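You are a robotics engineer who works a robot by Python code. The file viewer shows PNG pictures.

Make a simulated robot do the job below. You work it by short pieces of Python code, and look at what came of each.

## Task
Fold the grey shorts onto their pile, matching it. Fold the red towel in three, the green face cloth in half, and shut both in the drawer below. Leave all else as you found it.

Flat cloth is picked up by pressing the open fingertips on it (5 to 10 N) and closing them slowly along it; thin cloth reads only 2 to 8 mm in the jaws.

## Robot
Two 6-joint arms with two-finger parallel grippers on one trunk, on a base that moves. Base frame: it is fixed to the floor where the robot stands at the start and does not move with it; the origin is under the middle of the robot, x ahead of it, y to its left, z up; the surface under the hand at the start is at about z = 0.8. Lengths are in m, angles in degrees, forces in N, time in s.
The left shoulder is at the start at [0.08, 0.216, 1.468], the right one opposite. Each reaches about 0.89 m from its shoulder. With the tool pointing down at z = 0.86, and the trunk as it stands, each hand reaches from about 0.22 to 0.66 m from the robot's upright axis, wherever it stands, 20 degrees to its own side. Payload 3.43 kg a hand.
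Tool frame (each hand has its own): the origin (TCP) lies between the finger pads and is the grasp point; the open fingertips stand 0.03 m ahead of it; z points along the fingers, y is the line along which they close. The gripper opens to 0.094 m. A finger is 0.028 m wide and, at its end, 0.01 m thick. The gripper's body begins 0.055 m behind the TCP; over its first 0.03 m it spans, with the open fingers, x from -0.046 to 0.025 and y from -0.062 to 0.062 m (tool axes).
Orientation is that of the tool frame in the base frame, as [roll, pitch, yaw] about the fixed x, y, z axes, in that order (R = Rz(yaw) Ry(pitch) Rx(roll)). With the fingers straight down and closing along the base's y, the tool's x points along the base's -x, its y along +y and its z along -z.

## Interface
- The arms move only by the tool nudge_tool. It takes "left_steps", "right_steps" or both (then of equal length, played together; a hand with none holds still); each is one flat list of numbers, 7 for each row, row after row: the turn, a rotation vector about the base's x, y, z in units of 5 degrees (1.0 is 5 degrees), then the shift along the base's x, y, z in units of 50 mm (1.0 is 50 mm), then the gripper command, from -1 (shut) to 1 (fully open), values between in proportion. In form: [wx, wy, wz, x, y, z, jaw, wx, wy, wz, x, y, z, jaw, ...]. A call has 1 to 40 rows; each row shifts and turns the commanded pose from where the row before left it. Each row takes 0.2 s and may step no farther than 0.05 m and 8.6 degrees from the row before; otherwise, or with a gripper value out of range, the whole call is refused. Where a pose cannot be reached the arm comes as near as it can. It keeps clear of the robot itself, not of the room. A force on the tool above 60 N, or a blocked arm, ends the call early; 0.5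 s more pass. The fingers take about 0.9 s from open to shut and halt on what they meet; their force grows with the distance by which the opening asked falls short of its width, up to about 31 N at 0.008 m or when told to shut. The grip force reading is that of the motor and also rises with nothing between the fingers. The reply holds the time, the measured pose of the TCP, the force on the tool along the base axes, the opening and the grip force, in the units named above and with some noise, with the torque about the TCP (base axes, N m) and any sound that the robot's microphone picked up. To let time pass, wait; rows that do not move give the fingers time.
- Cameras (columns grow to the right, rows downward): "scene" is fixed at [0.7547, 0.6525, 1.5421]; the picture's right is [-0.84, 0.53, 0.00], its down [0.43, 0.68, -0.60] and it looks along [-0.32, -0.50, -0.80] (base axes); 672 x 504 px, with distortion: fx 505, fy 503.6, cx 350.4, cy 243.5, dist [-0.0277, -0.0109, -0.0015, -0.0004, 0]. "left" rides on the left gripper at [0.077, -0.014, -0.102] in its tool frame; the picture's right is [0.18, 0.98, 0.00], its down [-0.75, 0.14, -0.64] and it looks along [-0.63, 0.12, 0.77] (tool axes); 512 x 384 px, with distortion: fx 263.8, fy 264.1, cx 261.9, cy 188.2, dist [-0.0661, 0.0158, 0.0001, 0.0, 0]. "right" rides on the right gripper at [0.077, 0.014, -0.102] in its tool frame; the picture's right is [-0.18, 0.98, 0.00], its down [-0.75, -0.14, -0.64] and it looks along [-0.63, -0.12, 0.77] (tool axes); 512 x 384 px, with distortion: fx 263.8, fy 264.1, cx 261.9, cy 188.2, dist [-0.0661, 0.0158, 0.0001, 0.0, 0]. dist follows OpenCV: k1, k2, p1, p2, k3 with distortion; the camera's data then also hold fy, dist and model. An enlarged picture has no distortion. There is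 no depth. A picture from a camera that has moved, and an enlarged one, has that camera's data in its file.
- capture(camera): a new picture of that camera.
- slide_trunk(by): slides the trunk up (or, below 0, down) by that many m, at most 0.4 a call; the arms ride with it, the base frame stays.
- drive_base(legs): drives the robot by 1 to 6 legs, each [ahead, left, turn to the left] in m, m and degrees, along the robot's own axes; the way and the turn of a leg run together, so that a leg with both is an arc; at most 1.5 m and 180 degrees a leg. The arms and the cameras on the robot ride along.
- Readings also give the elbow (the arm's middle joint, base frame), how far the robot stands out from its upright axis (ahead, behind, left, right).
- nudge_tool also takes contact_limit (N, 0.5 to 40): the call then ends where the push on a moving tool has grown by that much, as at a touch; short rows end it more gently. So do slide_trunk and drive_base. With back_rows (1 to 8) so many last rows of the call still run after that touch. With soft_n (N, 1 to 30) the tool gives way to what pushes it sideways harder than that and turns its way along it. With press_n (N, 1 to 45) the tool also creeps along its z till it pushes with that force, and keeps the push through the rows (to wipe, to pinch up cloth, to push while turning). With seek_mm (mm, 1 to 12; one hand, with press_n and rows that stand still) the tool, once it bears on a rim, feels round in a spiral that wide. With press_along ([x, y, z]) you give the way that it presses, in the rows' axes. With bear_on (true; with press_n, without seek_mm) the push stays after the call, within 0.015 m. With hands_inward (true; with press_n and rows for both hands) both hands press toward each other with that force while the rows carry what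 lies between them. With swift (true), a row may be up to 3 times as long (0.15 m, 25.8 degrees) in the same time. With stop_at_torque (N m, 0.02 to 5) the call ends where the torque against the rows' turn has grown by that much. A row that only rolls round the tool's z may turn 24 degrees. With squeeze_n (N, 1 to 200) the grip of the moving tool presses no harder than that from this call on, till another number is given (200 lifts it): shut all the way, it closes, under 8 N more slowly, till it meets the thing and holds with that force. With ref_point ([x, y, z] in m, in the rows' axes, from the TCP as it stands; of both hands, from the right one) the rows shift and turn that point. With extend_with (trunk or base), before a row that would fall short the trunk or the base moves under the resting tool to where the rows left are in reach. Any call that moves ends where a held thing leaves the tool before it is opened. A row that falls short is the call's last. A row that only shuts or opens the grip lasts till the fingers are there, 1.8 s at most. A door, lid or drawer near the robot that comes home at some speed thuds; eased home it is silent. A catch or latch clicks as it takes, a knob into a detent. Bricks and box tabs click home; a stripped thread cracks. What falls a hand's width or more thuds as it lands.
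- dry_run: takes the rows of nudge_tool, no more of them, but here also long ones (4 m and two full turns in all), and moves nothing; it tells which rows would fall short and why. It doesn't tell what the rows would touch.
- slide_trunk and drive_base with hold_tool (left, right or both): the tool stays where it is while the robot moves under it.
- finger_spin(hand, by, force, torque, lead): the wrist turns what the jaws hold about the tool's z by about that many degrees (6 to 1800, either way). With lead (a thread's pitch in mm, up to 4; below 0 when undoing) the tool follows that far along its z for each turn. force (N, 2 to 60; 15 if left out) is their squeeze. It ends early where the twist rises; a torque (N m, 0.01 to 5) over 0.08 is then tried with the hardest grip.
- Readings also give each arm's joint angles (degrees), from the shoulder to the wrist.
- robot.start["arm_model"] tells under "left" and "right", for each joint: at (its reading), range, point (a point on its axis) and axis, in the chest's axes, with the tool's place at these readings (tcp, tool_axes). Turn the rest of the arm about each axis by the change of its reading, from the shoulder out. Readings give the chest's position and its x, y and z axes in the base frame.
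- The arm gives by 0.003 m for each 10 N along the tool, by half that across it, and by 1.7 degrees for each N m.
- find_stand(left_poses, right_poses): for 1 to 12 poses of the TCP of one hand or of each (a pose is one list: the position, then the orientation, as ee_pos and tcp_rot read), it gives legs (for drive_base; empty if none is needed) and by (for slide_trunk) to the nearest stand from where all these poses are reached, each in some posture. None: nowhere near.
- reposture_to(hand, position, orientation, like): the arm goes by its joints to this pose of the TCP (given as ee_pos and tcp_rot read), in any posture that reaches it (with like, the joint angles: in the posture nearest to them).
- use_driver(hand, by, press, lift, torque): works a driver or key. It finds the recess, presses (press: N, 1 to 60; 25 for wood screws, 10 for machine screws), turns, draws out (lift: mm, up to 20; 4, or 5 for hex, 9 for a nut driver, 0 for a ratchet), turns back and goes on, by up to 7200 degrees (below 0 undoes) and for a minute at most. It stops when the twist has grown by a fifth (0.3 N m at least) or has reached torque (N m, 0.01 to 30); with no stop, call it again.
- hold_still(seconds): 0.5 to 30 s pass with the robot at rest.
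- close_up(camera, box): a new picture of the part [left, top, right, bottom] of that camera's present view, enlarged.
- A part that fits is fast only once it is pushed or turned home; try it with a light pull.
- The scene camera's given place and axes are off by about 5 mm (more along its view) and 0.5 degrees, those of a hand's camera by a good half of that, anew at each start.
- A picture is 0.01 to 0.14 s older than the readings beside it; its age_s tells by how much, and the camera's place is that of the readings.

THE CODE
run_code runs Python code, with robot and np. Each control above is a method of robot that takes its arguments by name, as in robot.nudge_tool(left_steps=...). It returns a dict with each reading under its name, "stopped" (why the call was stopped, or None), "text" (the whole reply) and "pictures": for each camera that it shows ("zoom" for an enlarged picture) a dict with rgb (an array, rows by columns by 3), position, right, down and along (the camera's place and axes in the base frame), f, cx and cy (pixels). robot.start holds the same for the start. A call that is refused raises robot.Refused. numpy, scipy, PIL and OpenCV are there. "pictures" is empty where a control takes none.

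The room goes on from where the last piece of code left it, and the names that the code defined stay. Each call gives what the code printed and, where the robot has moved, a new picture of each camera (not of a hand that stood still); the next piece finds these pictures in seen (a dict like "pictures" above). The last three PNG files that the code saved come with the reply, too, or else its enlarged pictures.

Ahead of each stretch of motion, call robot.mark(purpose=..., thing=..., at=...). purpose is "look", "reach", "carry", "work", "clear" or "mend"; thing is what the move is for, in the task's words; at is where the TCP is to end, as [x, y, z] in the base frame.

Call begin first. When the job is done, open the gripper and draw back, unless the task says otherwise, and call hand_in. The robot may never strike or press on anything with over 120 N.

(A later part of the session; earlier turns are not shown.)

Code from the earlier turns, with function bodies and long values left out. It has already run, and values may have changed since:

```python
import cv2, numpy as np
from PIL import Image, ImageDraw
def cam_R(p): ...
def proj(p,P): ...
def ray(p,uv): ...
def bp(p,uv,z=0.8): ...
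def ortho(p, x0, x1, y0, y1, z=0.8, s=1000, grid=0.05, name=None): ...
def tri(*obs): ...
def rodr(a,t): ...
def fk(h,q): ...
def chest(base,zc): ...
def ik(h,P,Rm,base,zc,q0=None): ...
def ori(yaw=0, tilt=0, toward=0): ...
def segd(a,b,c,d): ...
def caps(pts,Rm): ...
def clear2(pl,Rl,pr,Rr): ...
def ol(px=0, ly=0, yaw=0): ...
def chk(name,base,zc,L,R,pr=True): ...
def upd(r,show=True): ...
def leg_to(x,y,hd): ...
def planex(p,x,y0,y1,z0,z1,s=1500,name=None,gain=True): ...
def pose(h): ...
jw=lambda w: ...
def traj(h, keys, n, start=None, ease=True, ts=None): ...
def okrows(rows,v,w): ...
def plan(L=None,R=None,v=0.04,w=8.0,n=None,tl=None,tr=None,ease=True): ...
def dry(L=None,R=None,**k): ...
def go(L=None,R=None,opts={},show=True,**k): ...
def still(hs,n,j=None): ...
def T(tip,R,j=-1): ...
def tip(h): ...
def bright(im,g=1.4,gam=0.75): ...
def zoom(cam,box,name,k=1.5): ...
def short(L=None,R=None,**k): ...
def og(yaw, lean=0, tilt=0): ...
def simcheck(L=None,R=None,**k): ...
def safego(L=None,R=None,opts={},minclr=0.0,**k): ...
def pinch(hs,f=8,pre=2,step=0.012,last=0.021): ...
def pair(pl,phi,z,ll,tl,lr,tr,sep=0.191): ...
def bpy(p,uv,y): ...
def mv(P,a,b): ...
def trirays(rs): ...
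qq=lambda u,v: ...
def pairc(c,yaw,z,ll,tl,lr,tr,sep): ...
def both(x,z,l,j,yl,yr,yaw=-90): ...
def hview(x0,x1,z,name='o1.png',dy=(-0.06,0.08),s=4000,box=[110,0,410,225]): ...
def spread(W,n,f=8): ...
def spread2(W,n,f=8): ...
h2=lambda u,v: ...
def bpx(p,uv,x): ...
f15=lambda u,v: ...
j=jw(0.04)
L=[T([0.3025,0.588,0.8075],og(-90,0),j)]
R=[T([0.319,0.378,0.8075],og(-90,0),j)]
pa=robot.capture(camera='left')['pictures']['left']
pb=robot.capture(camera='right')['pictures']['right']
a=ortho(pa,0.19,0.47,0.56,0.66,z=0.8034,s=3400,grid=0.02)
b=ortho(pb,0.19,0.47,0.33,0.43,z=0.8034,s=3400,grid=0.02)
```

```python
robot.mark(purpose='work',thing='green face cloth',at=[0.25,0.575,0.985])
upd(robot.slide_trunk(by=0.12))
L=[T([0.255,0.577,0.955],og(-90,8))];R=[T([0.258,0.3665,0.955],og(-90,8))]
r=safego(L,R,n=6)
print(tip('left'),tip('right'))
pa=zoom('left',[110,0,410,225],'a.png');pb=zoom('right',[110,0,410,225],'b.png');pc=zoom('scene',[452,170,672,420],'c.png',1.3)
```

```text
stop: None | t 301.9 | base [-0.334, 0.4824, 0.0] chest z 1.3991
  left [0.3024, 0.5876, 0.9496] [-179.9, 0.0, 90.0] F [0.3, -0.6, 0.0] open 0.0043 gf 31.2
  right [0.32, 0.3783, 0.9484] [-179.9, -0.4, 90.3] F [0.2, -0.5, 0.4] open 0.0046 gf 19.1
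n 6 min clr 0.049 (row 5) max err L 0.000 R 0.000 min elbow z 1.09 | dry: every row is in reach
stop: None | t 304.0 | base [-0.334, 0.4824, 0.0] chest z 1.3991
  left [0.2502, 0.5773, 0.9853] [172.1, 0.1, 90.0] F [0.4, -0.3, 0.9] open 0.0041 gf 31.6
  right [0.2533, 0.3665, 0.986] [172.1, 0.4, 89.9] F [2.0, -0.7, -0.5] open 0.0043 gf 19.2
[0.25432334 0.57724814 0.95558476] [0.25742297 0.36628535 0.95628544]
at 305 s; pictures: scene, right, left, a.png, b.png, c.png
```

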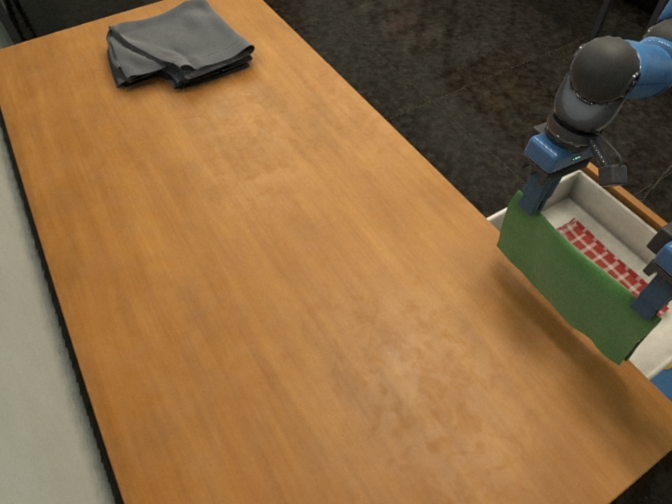

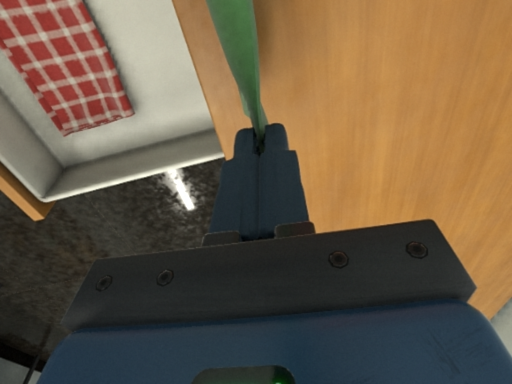

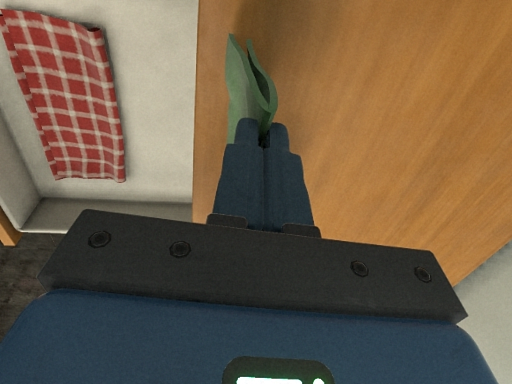

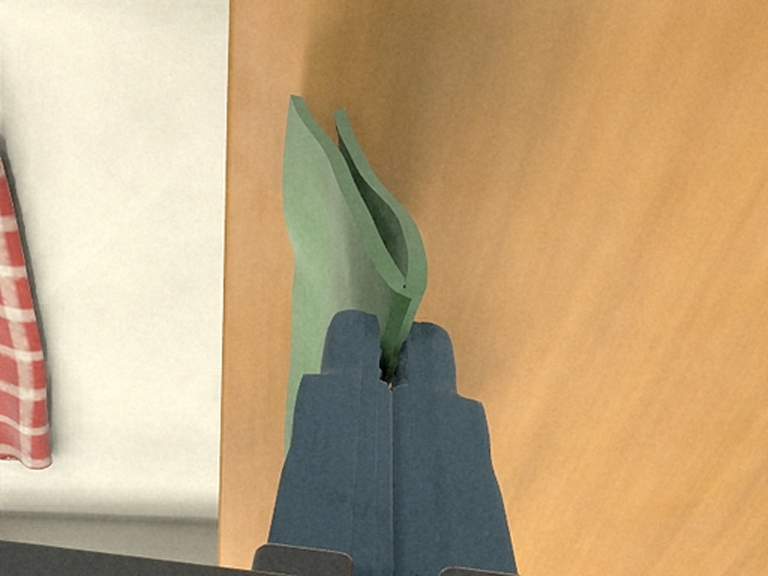

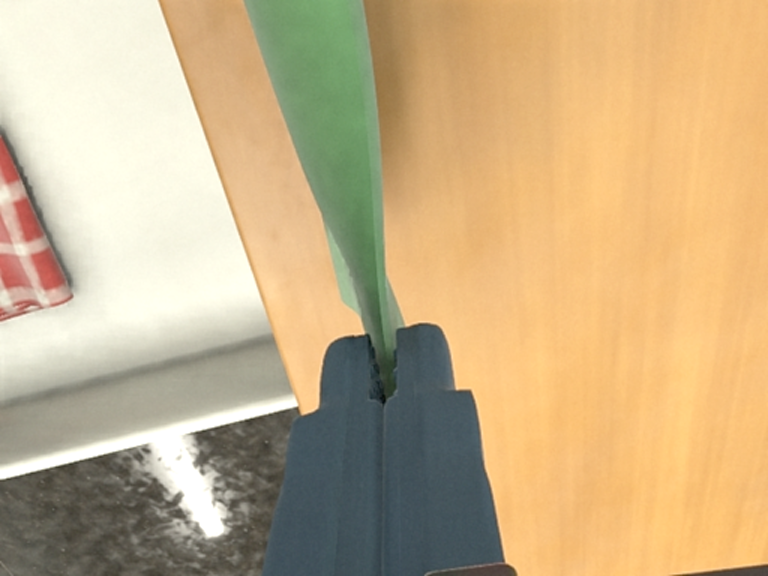

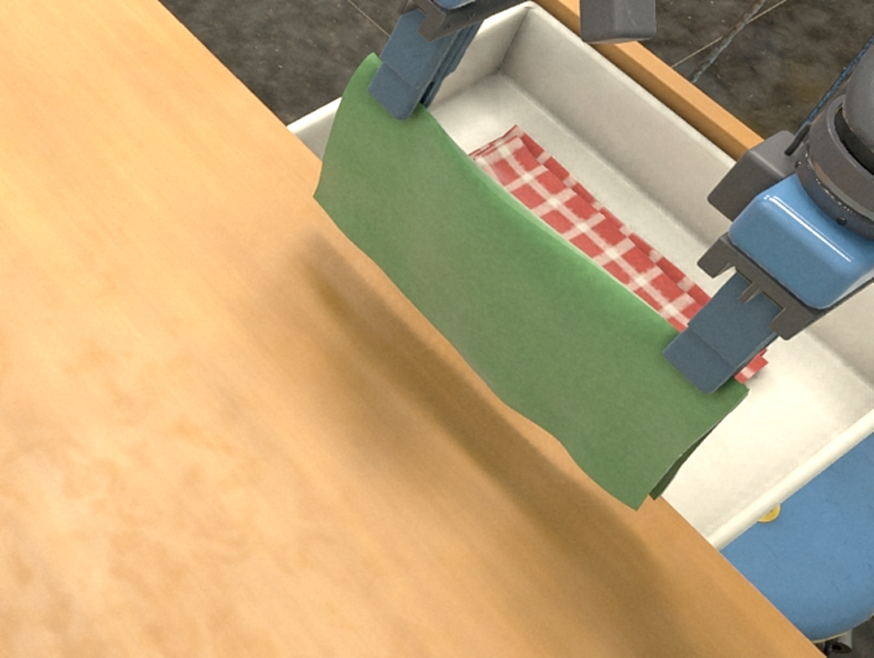

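```python
print('near',tri((pa,(293/1.5,96/1.5)),(pc,(654/1.3,498/1.3))),'far',tri((pa,(344/1.5,110/1.5)),(pc,(638/1.3,509/1.3))))
robot.mark(purpose='carry',thing='green face cloth',at=[0.078,0.553,0.74])
ks=[both(0.15,0.945,10,-1,0.567,0.3565),both(0.03,0.875,5,-1,0.556,0.3455),both(-0.034,0.825,-4,-1,0.553,0.3425)]
r=safego([k[0] for k in ks],[k[1] for k in ks],n=13)
print(tip('left'),tip('right'))
pa=zoom('left',[110,0,410,225],'a.png');pb=zoom('right',[110,0,410,225],'b.png');pc=zoom('scene',[490,130,672,340],'c.png',1.2)
```

```text
near (array([0.2323, 0.6122, 0.8243]), array([0.0027, 0.0027])) far (array([0.2499, 0.612 , 0.8301]), array([0.0028, 0.0028]))
n 13 min clr 0.048 (row 2) max err L 0.000 R 0.000 min elbow z 1.04 | dry: every row is in reach
stop: None | t 308.3 | base [-0.3339, 0.4824, 0.0] chest z 1.3991
  left [-0.0326, 0.5533, 0.8544] [-176.4, 0.0, 90.1] F [1.6, -0.2, 1.4] open 0.0041 gf 31.2
  right [-0.0318, 0.3424, 0.8545] [-176.0, -0.2, 89.8] F [0.9, -1.3, 1.2] open 0.0043 gf 19.6
[-0.03448371  0.55329671  0.8244592 ] [-0.03389232  0.34251177  0.82457326]
at 310 s; pictures: scene, right, left, a.png, b.png, c.png
```

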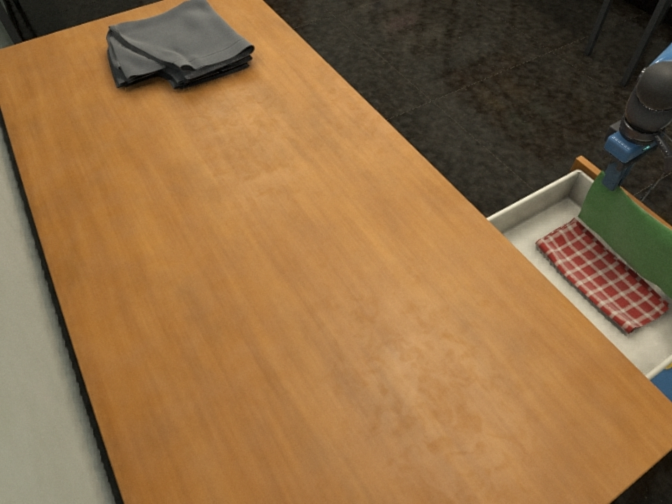

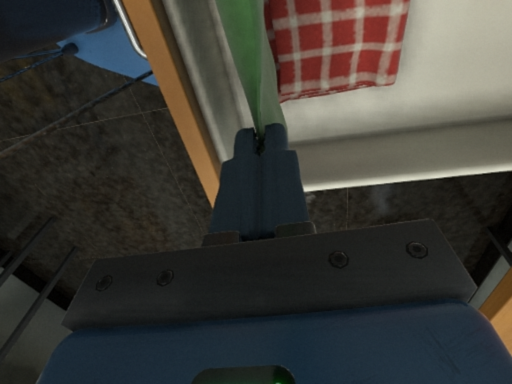

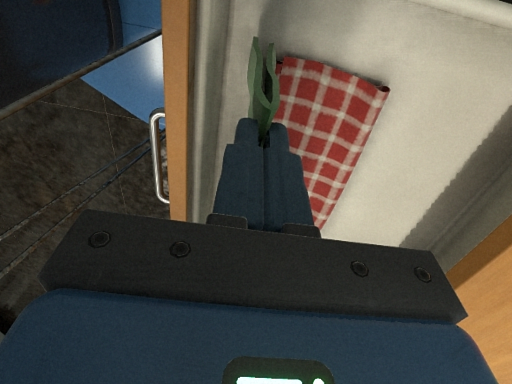

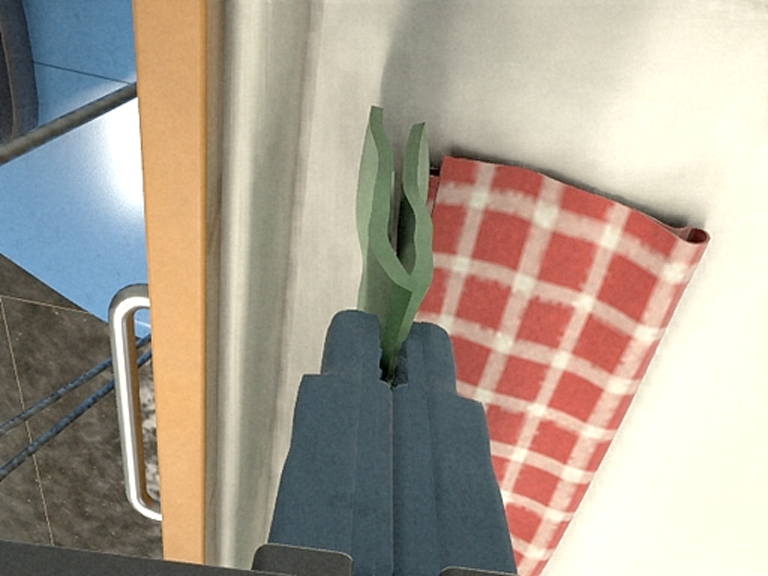

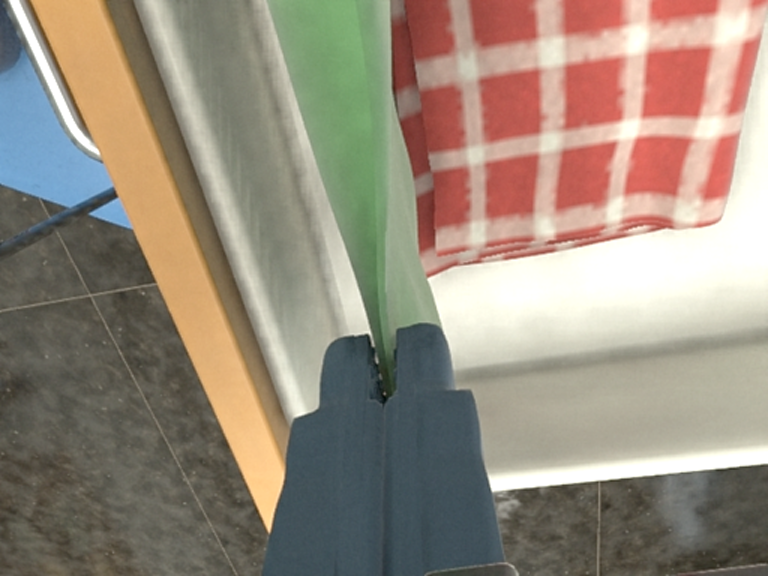

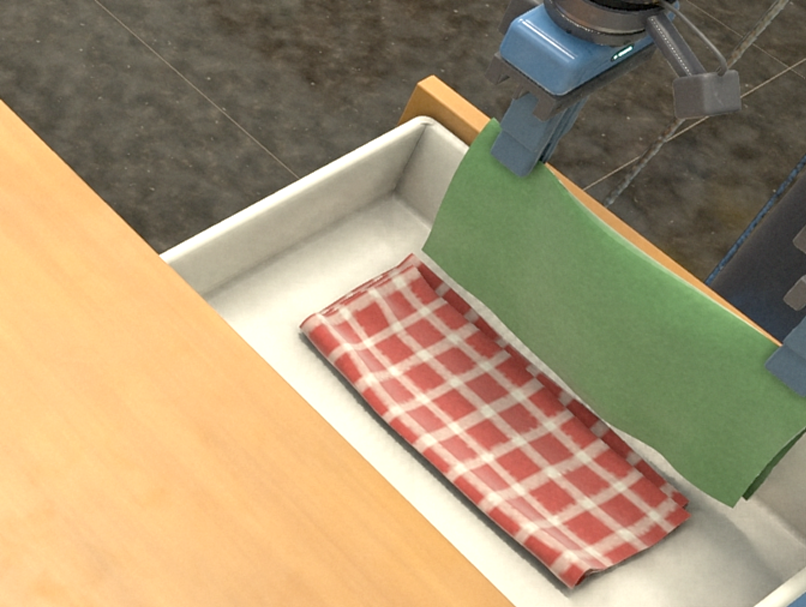

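```python
ks=[both(-0.016,0.812,-10,-1,0.552,0.3415),both(0.014,0.778,-17,-1,0.552,0.3415)]
r=safego([k[0] for k in ks],[k[1] for k in ks],n=6)
print(tip('left'),tip('right'))
pa=zoom('left',[110,0,410,225],'a.png');pb=zoom('right',[110,0,410,225],'b.png');pc=zoom('scene',[490,130,672,340],'c.png',1.2)
```

```text
n 6 min clr 0.048 (row 4) max err L 0.000 R 0.000 min elbow z 1.03 | dry: every row is in reach
stop: None | t 312.5 | base [-0.3339, 0.4824, 0.0] chest z 1.3991
  left [0.0242, 0.5514, 0.806] [-163.1, 0.0, 90.0] F [0.0, 0.0, 1.3] open 0.0041 gf 31.2
  right [0.023, 0.3414, 0.8059] [-163.4, 0.1, 90.2] F [-1.6, -1.2, 2.5] open 0.0043 gf 19.5
[0.01547893 0.5514     0.77729559] [0.01442958 0.34131991 0.77715037]
at 313 s; pictures: scene, right, left, a.png, b.png, c.png
```

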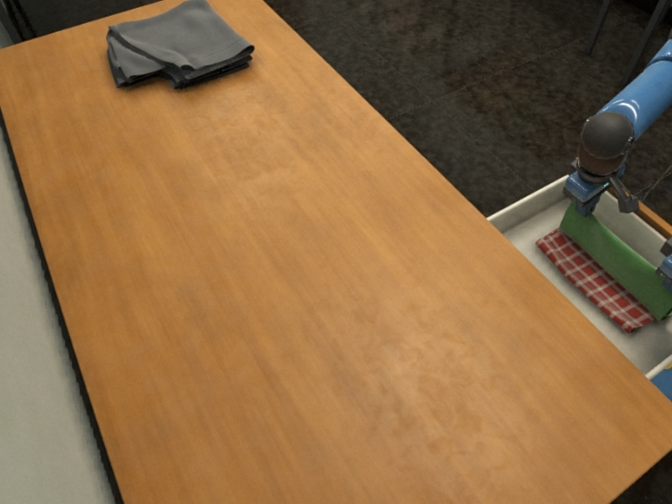

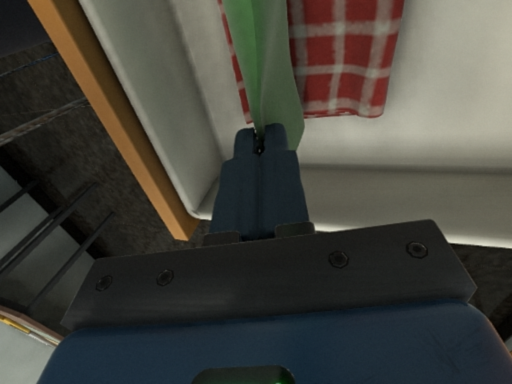

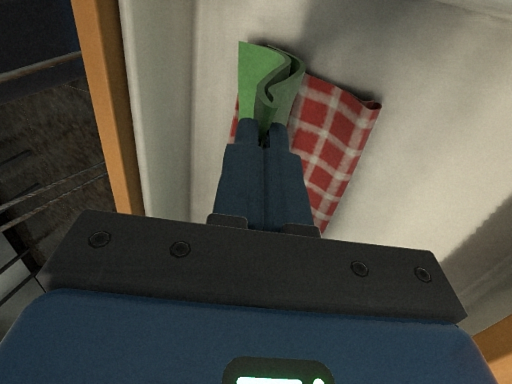

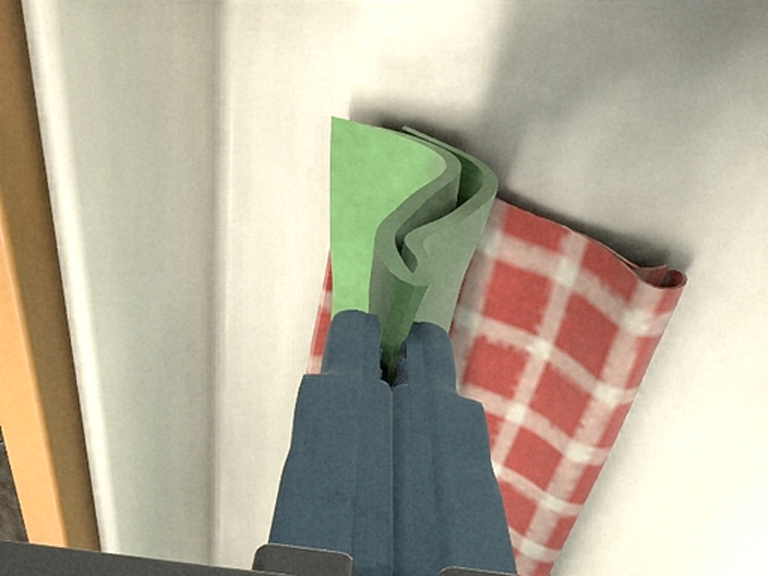

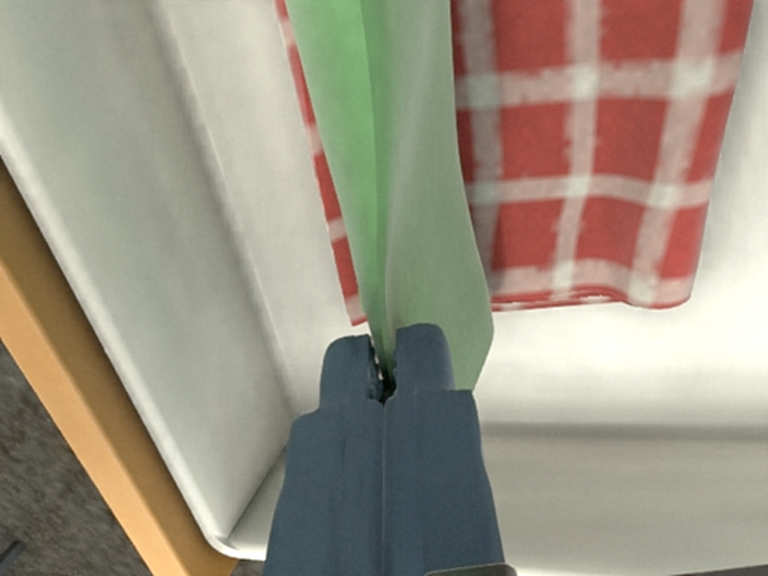

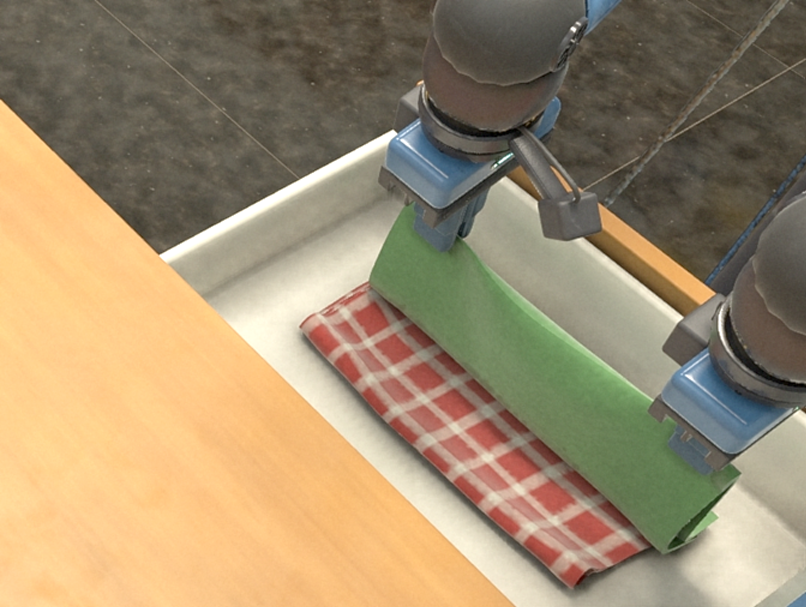

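```python
print('top',tri((pa,(332/1.5,117/1.5)),(pc,(718/1.2,518/1.2))), bp(pa,(332/1.5,117/1.5),0.695))
print('bot',bp(pa,(403/1.5,127/1.5),0.69))
z1=zoom('left',[215,20,335,110],'a.png',1.6);z2=zoom('scene',[630,285,672,327],'b.png',1.2)
```

```text
top (array([-0.034 ,  0.59  ,  0.6956]), array([0.0037, 0.0037])) [-0.03535975  0.58621869  0.695     ]
bot [-0.01382271  0.58785192  0.69      ]
at 313 s; pictures: a.png, b.png
```

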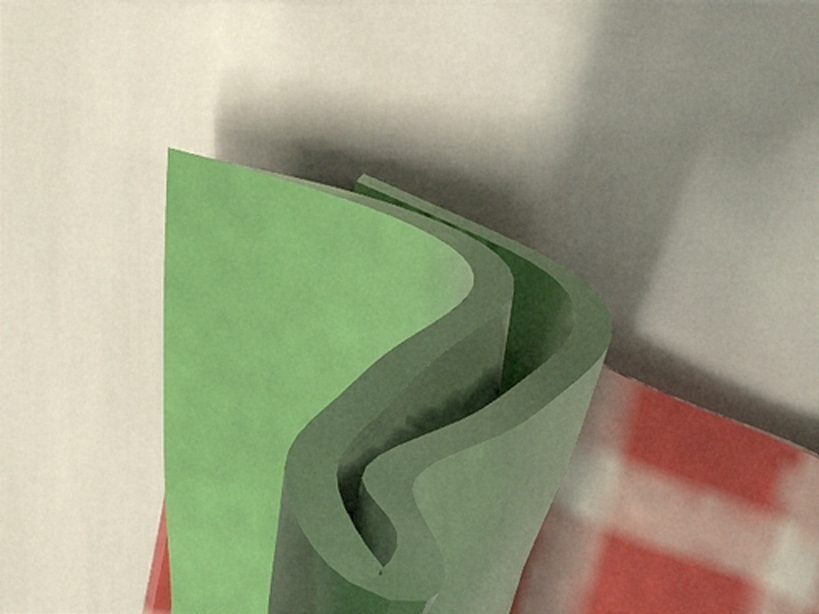

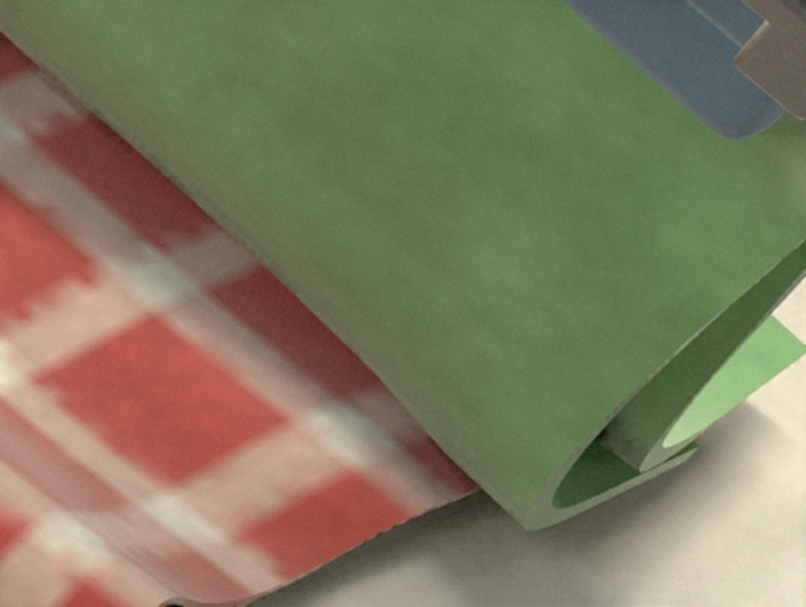

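```python
ks=[both(0.045,0.768,-20,-1,0.551,0.3405),both(0.074,0.748,-20,-1,0.550,0.3395)]
r=safego([k[0] for k in ks],[k[1] for k in ks],n=6)
print(tip('left'),tip('right'))
pa=zoom('left',[110,0,410,225],'a.png');pb=zoom('right',[110,0,410,225],'b.png');pc=zoom('scene',[490,150,672,360],'c.png',1.2)
```

```text
n 6 min clr 0.048 (row 1) max err L 0.000 R 0.000 min elbow z 1.04 | dry: every row is in reach
stop: None | t 314.7 | base [-0.334, 0.4824, 0.0] chest z 1.3991
  left [0.0844, 0.5506, 0.7763] [-159.7, 0.0, 90.1] F [0.8, 1.1, 0.2] open 0.0041 gf 31.0
  right [0.0842, 0.3391, 0.776] [-159.7, -0.1, 89.8] F [-1.4, 1.3, 1.8] open 0.0043 gf 19.5
[0.07399195 0.55058183 0.74816333] [0.07379217 0.33918544 0.74786337]
at 315 s; pictures: scene, right, left, a.png, b.png, c.png
```

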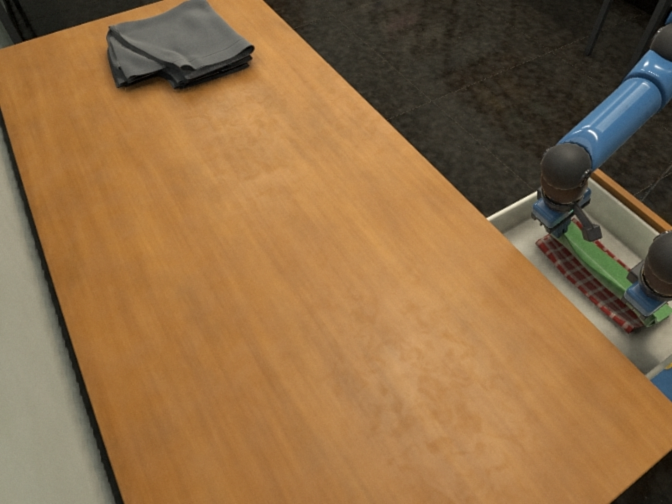

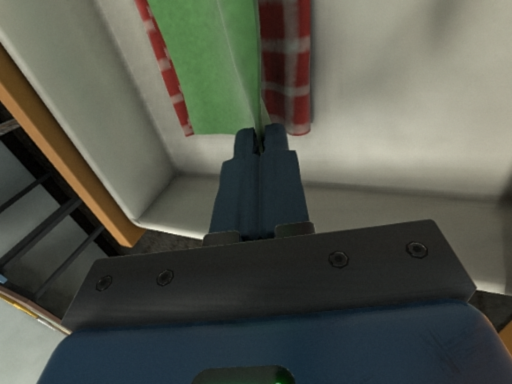

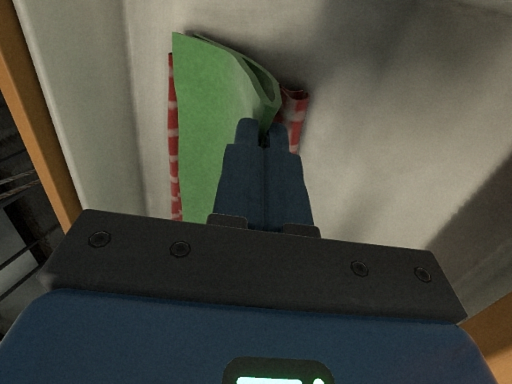

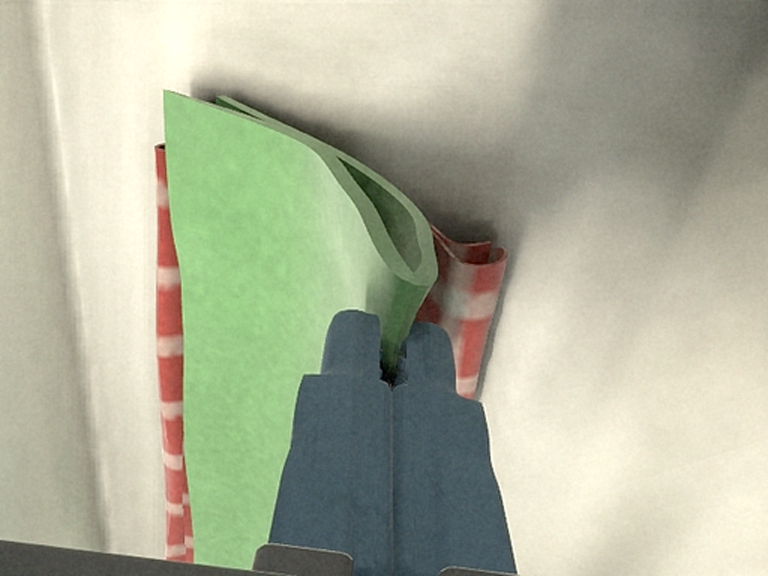

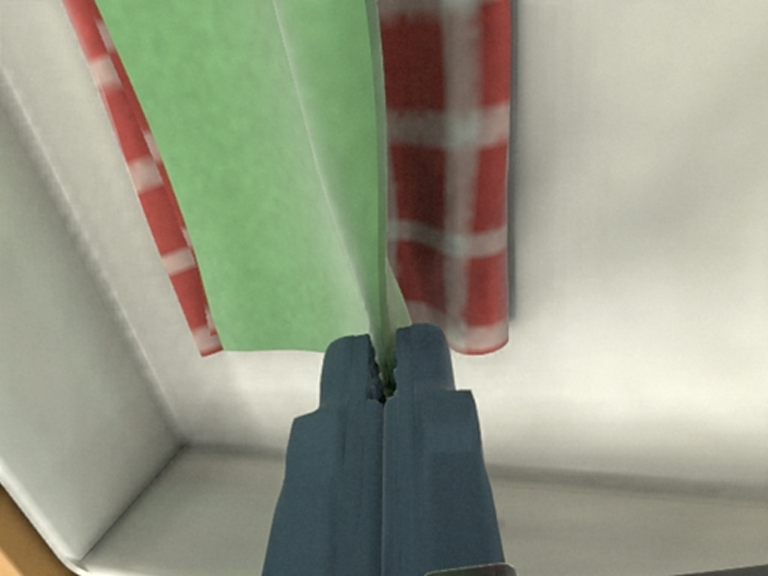

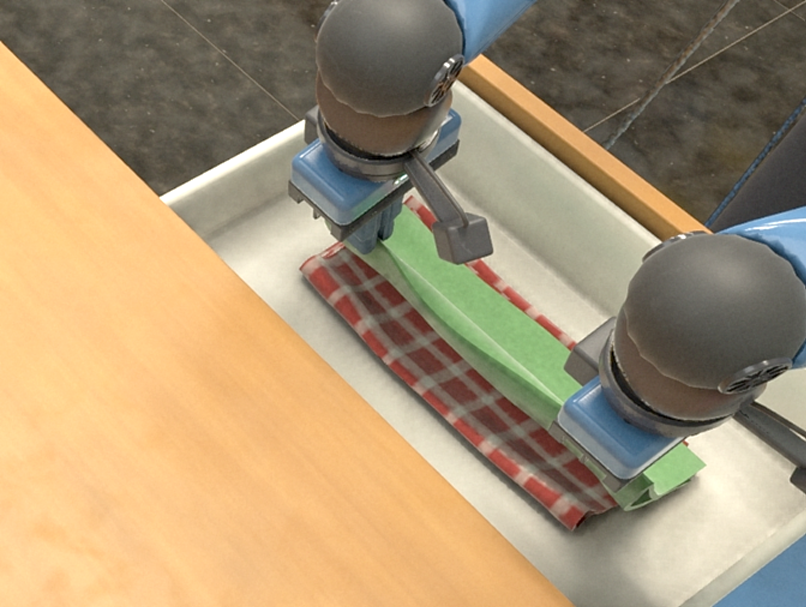

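```python
print('top',bp(pa,(164/1.5,91/1.5),0.695),'bot',bp(pa,(218/1.5,98/1.5),0.689),'right top',bp(pb,(222/1.5,350/1.5),0.695))
ks=[both(0.090,0.743,-17,-1,0.550,0.339),both(0.100,0.728,-14,-1,0.550,0.339)]
r=safego([k[0] for k in ks],[k[1] for k in ks],n=5)
print(tip('left'),tip('right'))
pa=zoom('left',[110,0,410,225],'a.png');pb=zoom('right',[110,0,410,225],'b.png');pc=zoom('scene',[490,150,672,360],'c.png',1.2)
```

```text
top [-0.02347814  0.5848079   0.695     ] bot [-0.0094616   0.58576252  0.689     ] right top [-0.01750597  0.31427573  0.695     ]
n 5 min clr 0.049 (row 5) max err L 0.000 R 0.000 min elbow z 1.05 | dry: every row is in reach
stop: None | t 316.1 | base [-0.3339, 0.4824, 0.0] chest z 1.3991
  left [0.107, 0.5496, 0.7576] [-165.9, -0.2, 89.6] F [0.5, 0.3, 1.7] open 0.0041 gf 31.0
  right [0.1071, 0.3399, 0.7573] [-166.0, 0.1, 90.3] F [-0.8, -0.2, 1.5] open 0.0043 gf 19.5
[0.09969244 0.54975258 0.72850402] [0.09984271 0.3398112  0.72819117]
at 316 s; pictures: scene, right, left, a.png, b.png, c.png
```

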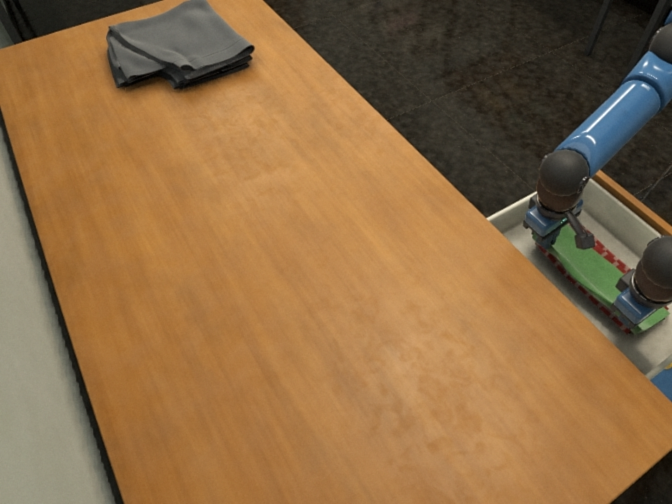

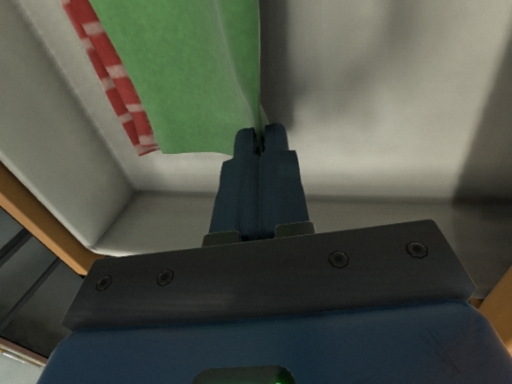

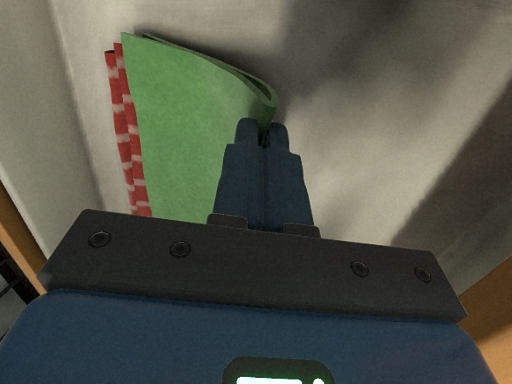

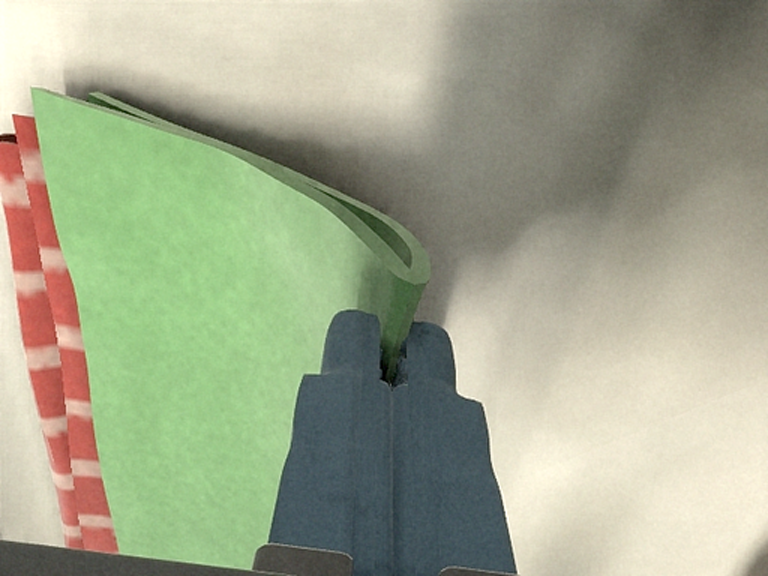

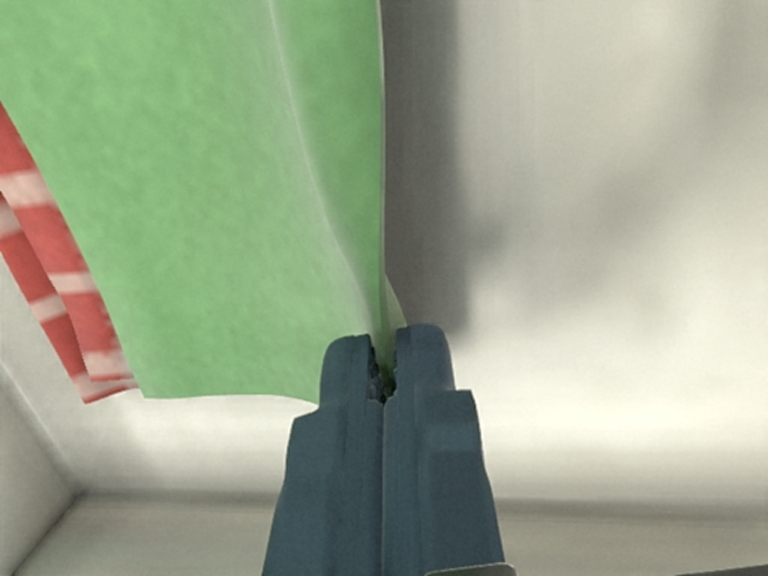

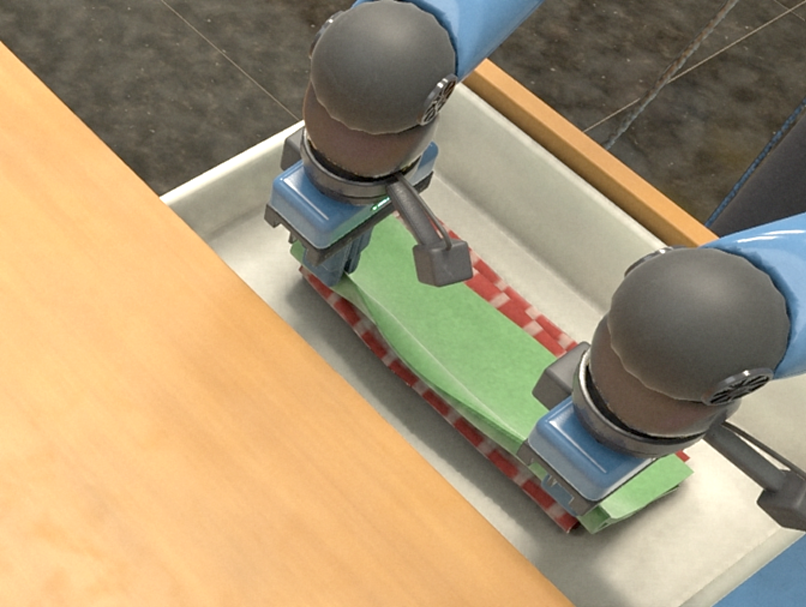

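```python
print('top',bp(pa,(32/1.5,88/1.5),0.695),'bot',bp(pa,(90/1.5,95/1.5),0.689))
robot.mark(purpose='clear',thing='green face cloth',at=[0.085,0.57,0.90])
j=jw(0.03)
k1=both(0.106,0.723,-13,j,0.550,0.3395);k2=both(0.122,0.762,-7,j,0.550,0.3395)
kl=T([0.09,0.60,0.90],og(-90,14),j);kr=T([0.07,0.35,0.865],og(-90,10),j)
r=safego([k1[0],k2[0],kl],[k1[1],k2[1],kr],n=13,tl=[0.27,0.55,1],tr=[0.27,0.55,1],ease=False)
print(tip('left'),tip('right'))
pa=robot.close_up(camera='left',box=[110,0,410,225])['pictures']['zoom'];pb=robot.close_up(camera='right',box=[110,0,410,225])['pictures']['zoom']
pc=zoom('scene',[510,190,672,360],'c.png',1.4)
Image.fromarray(bright(np.hstack([pa['rgb'],pb['rgb']]))).save('b.png')
ortho(pc,-0.08,0.16,0.27,0.63,z=0.698,s=2500,grid=0.02,name='a.png')
```

```text
top [-0.01155605  0.58427421  0.695     ] bot [0.00077495 0.58470104 0.689     ]
n 13 min clr 0.047 (row 1) max err L 0.000 R 0.000 min elbow z 1.03 | dry: every row is in reach
stop: None | t 320.0 | base [-0.334, 0.4824, 0.0] chest z 1.3991
  left [0.0822, 0.6001, 0.9292] [165.9, 0.4, 89.9] F [1.5, -0.5, 0.9] open 0.03 gf 0.1
  right [0.0646, 0.35, 0.8951] [169.8, -0.3, 89.9] F [0.0, -1.3, -1.5] open 0.0295 gf 0.0
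[0.08950808 0.59988412 0.90010455] [0.0699128  0.35014532 0.86557454]
at 320 s; pictures: scene, right, left, c.png, b.png, a.png
```

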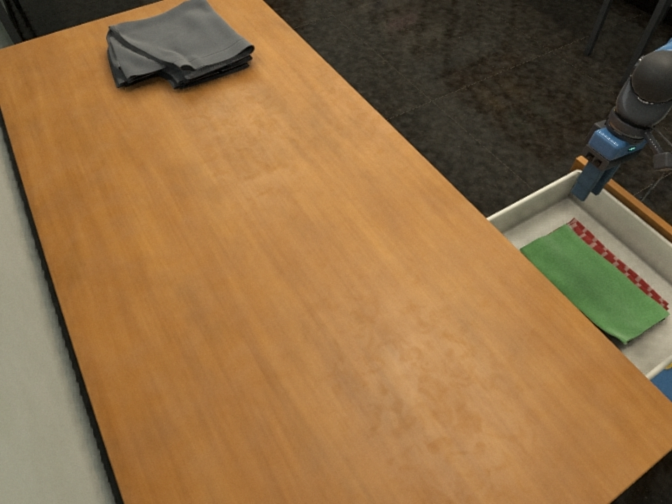

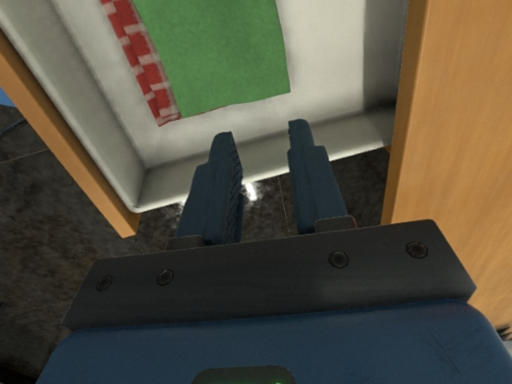

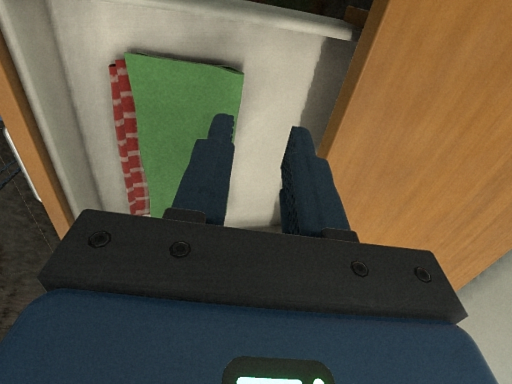

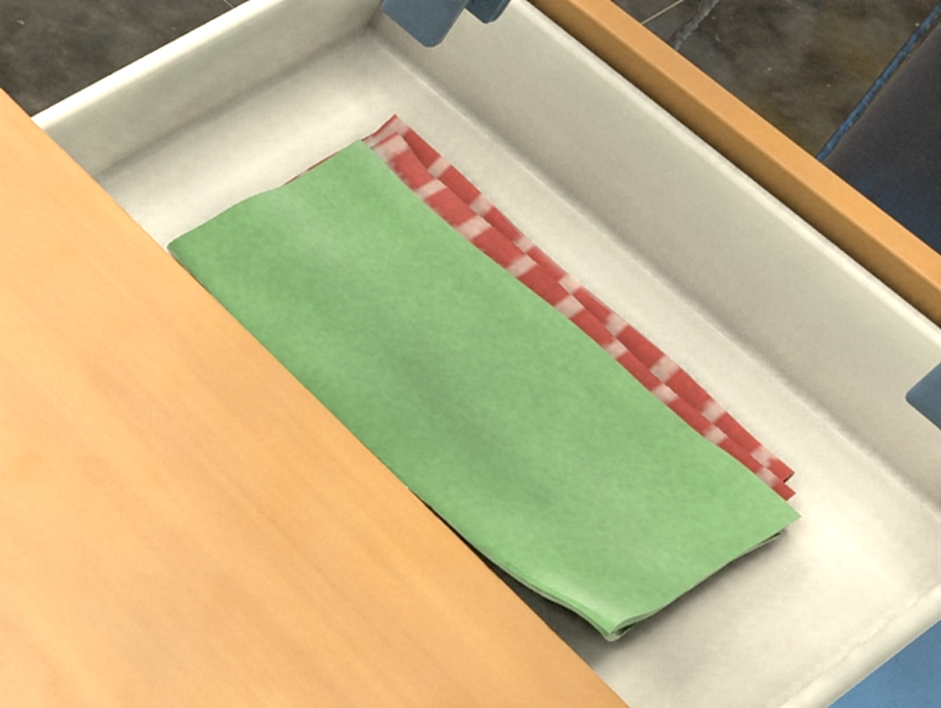

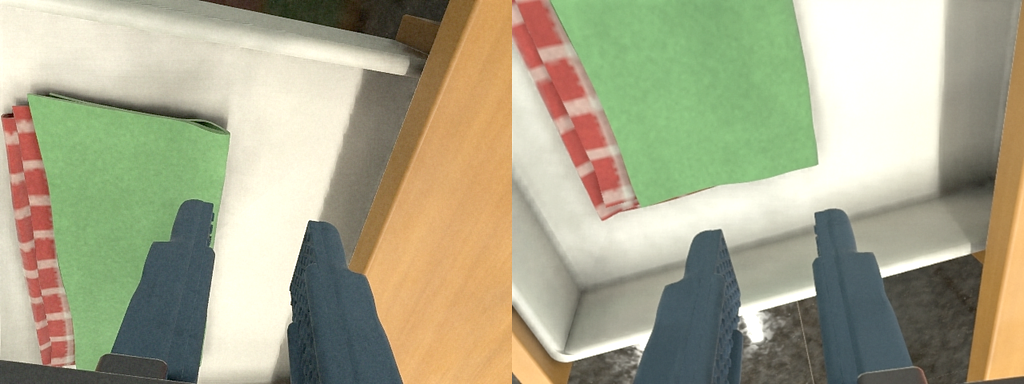

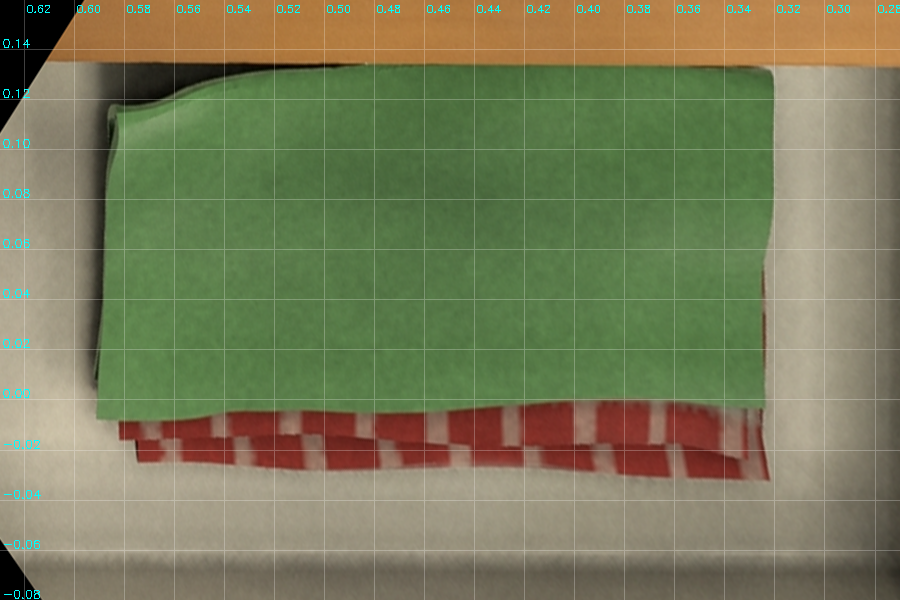

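```python
b=(-0.414,0.4824,0)
for nm,(x,l) in dict(s=(-0.135,14),m=(0.04,35),e=(0.207,55)).items():
    chk(nm,b,1.334,T([0.0,0.68,0.875],og(-90,22)),T([x,0.41,0.74],og(-90,l)))
robot.mark(purpose='reach',thing='drawer',at=[-0.142,0.41,0.769])
j=jw(0.03)
r=safego([T([0.08,0.68,0.94],og(-90,22),j)],[T([-0.055,0.41,0.805],og(-90,14),-1)],n=7)
if r is not None:
    upd(robot.drive_base(legs=[leg_to(-0.414,0.4824,0)]))
    print(tip('right'))
    pb=zoom('right',[110,0,410,225],'b.png')
    ortho(pb,-0.2,-0.04,0.3,0.52,z=0.765,s=4000,grid=0.02,name='a.png')
```

```text
s      eL 0.000 eR 0.000 clr 0.169 [ -4. -14. 132.  -2. -97. -86.] [-45. -25. 117. -10. -83. 136.] elb z 0.97 0.99
m      eL 0.000 eR 0.000 clr 0.139 [ -4. -14. 132.  -2. -97. -86.] [-31. -12. 101. -20. -60. 126.] elb z 0.97 0.97
e      eL 0.000 eR 0.000 clr 0.167 [ -4. -14. 132.  -2. -97. -86.] [-22.   6.  72. -38. -31. 137.] elb z 0.97 0.98
n 7 min clr 0.094 (row 1) max err L 0.000 R 0.000 min elbow z 1.04 | dry: every row is in reach
stop: None | t 322.0 | base [-0.3339, 0.4824, 0.0] chest z 1.3991
  left [0.0686, 0.6799, 0.9678] [158.3, -0.1, 90.0] F [-0.3, -1.2, -1.2] open 0.03 gf 0.1
  right [-0.0623, 0.4095, 0.8336] [166.2, 0.0, 89.7] F [3.2, -1.7, -0.1] open 0.0 gf 22.5
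stop: None | t 323.7 | base [-0.41, 0.4843, 0.3] chest z 1.3991
  left [-0.0134, 0.6806, 0.9686] [158.1, -0.1, 90.1] F [0.8, -0.8, -1.3] open 0.03 gf 0.1
  right [-0.1433, 0.41, 0.8344] [166.1, 0.0, 89.8] F [3.2, -2.5, -1.7] open 0.0 gf 23.0
[-0.1360932   0.40997484  0.80527851]
at 324 s; pictures: scene, right, left, b.png, a.png
```

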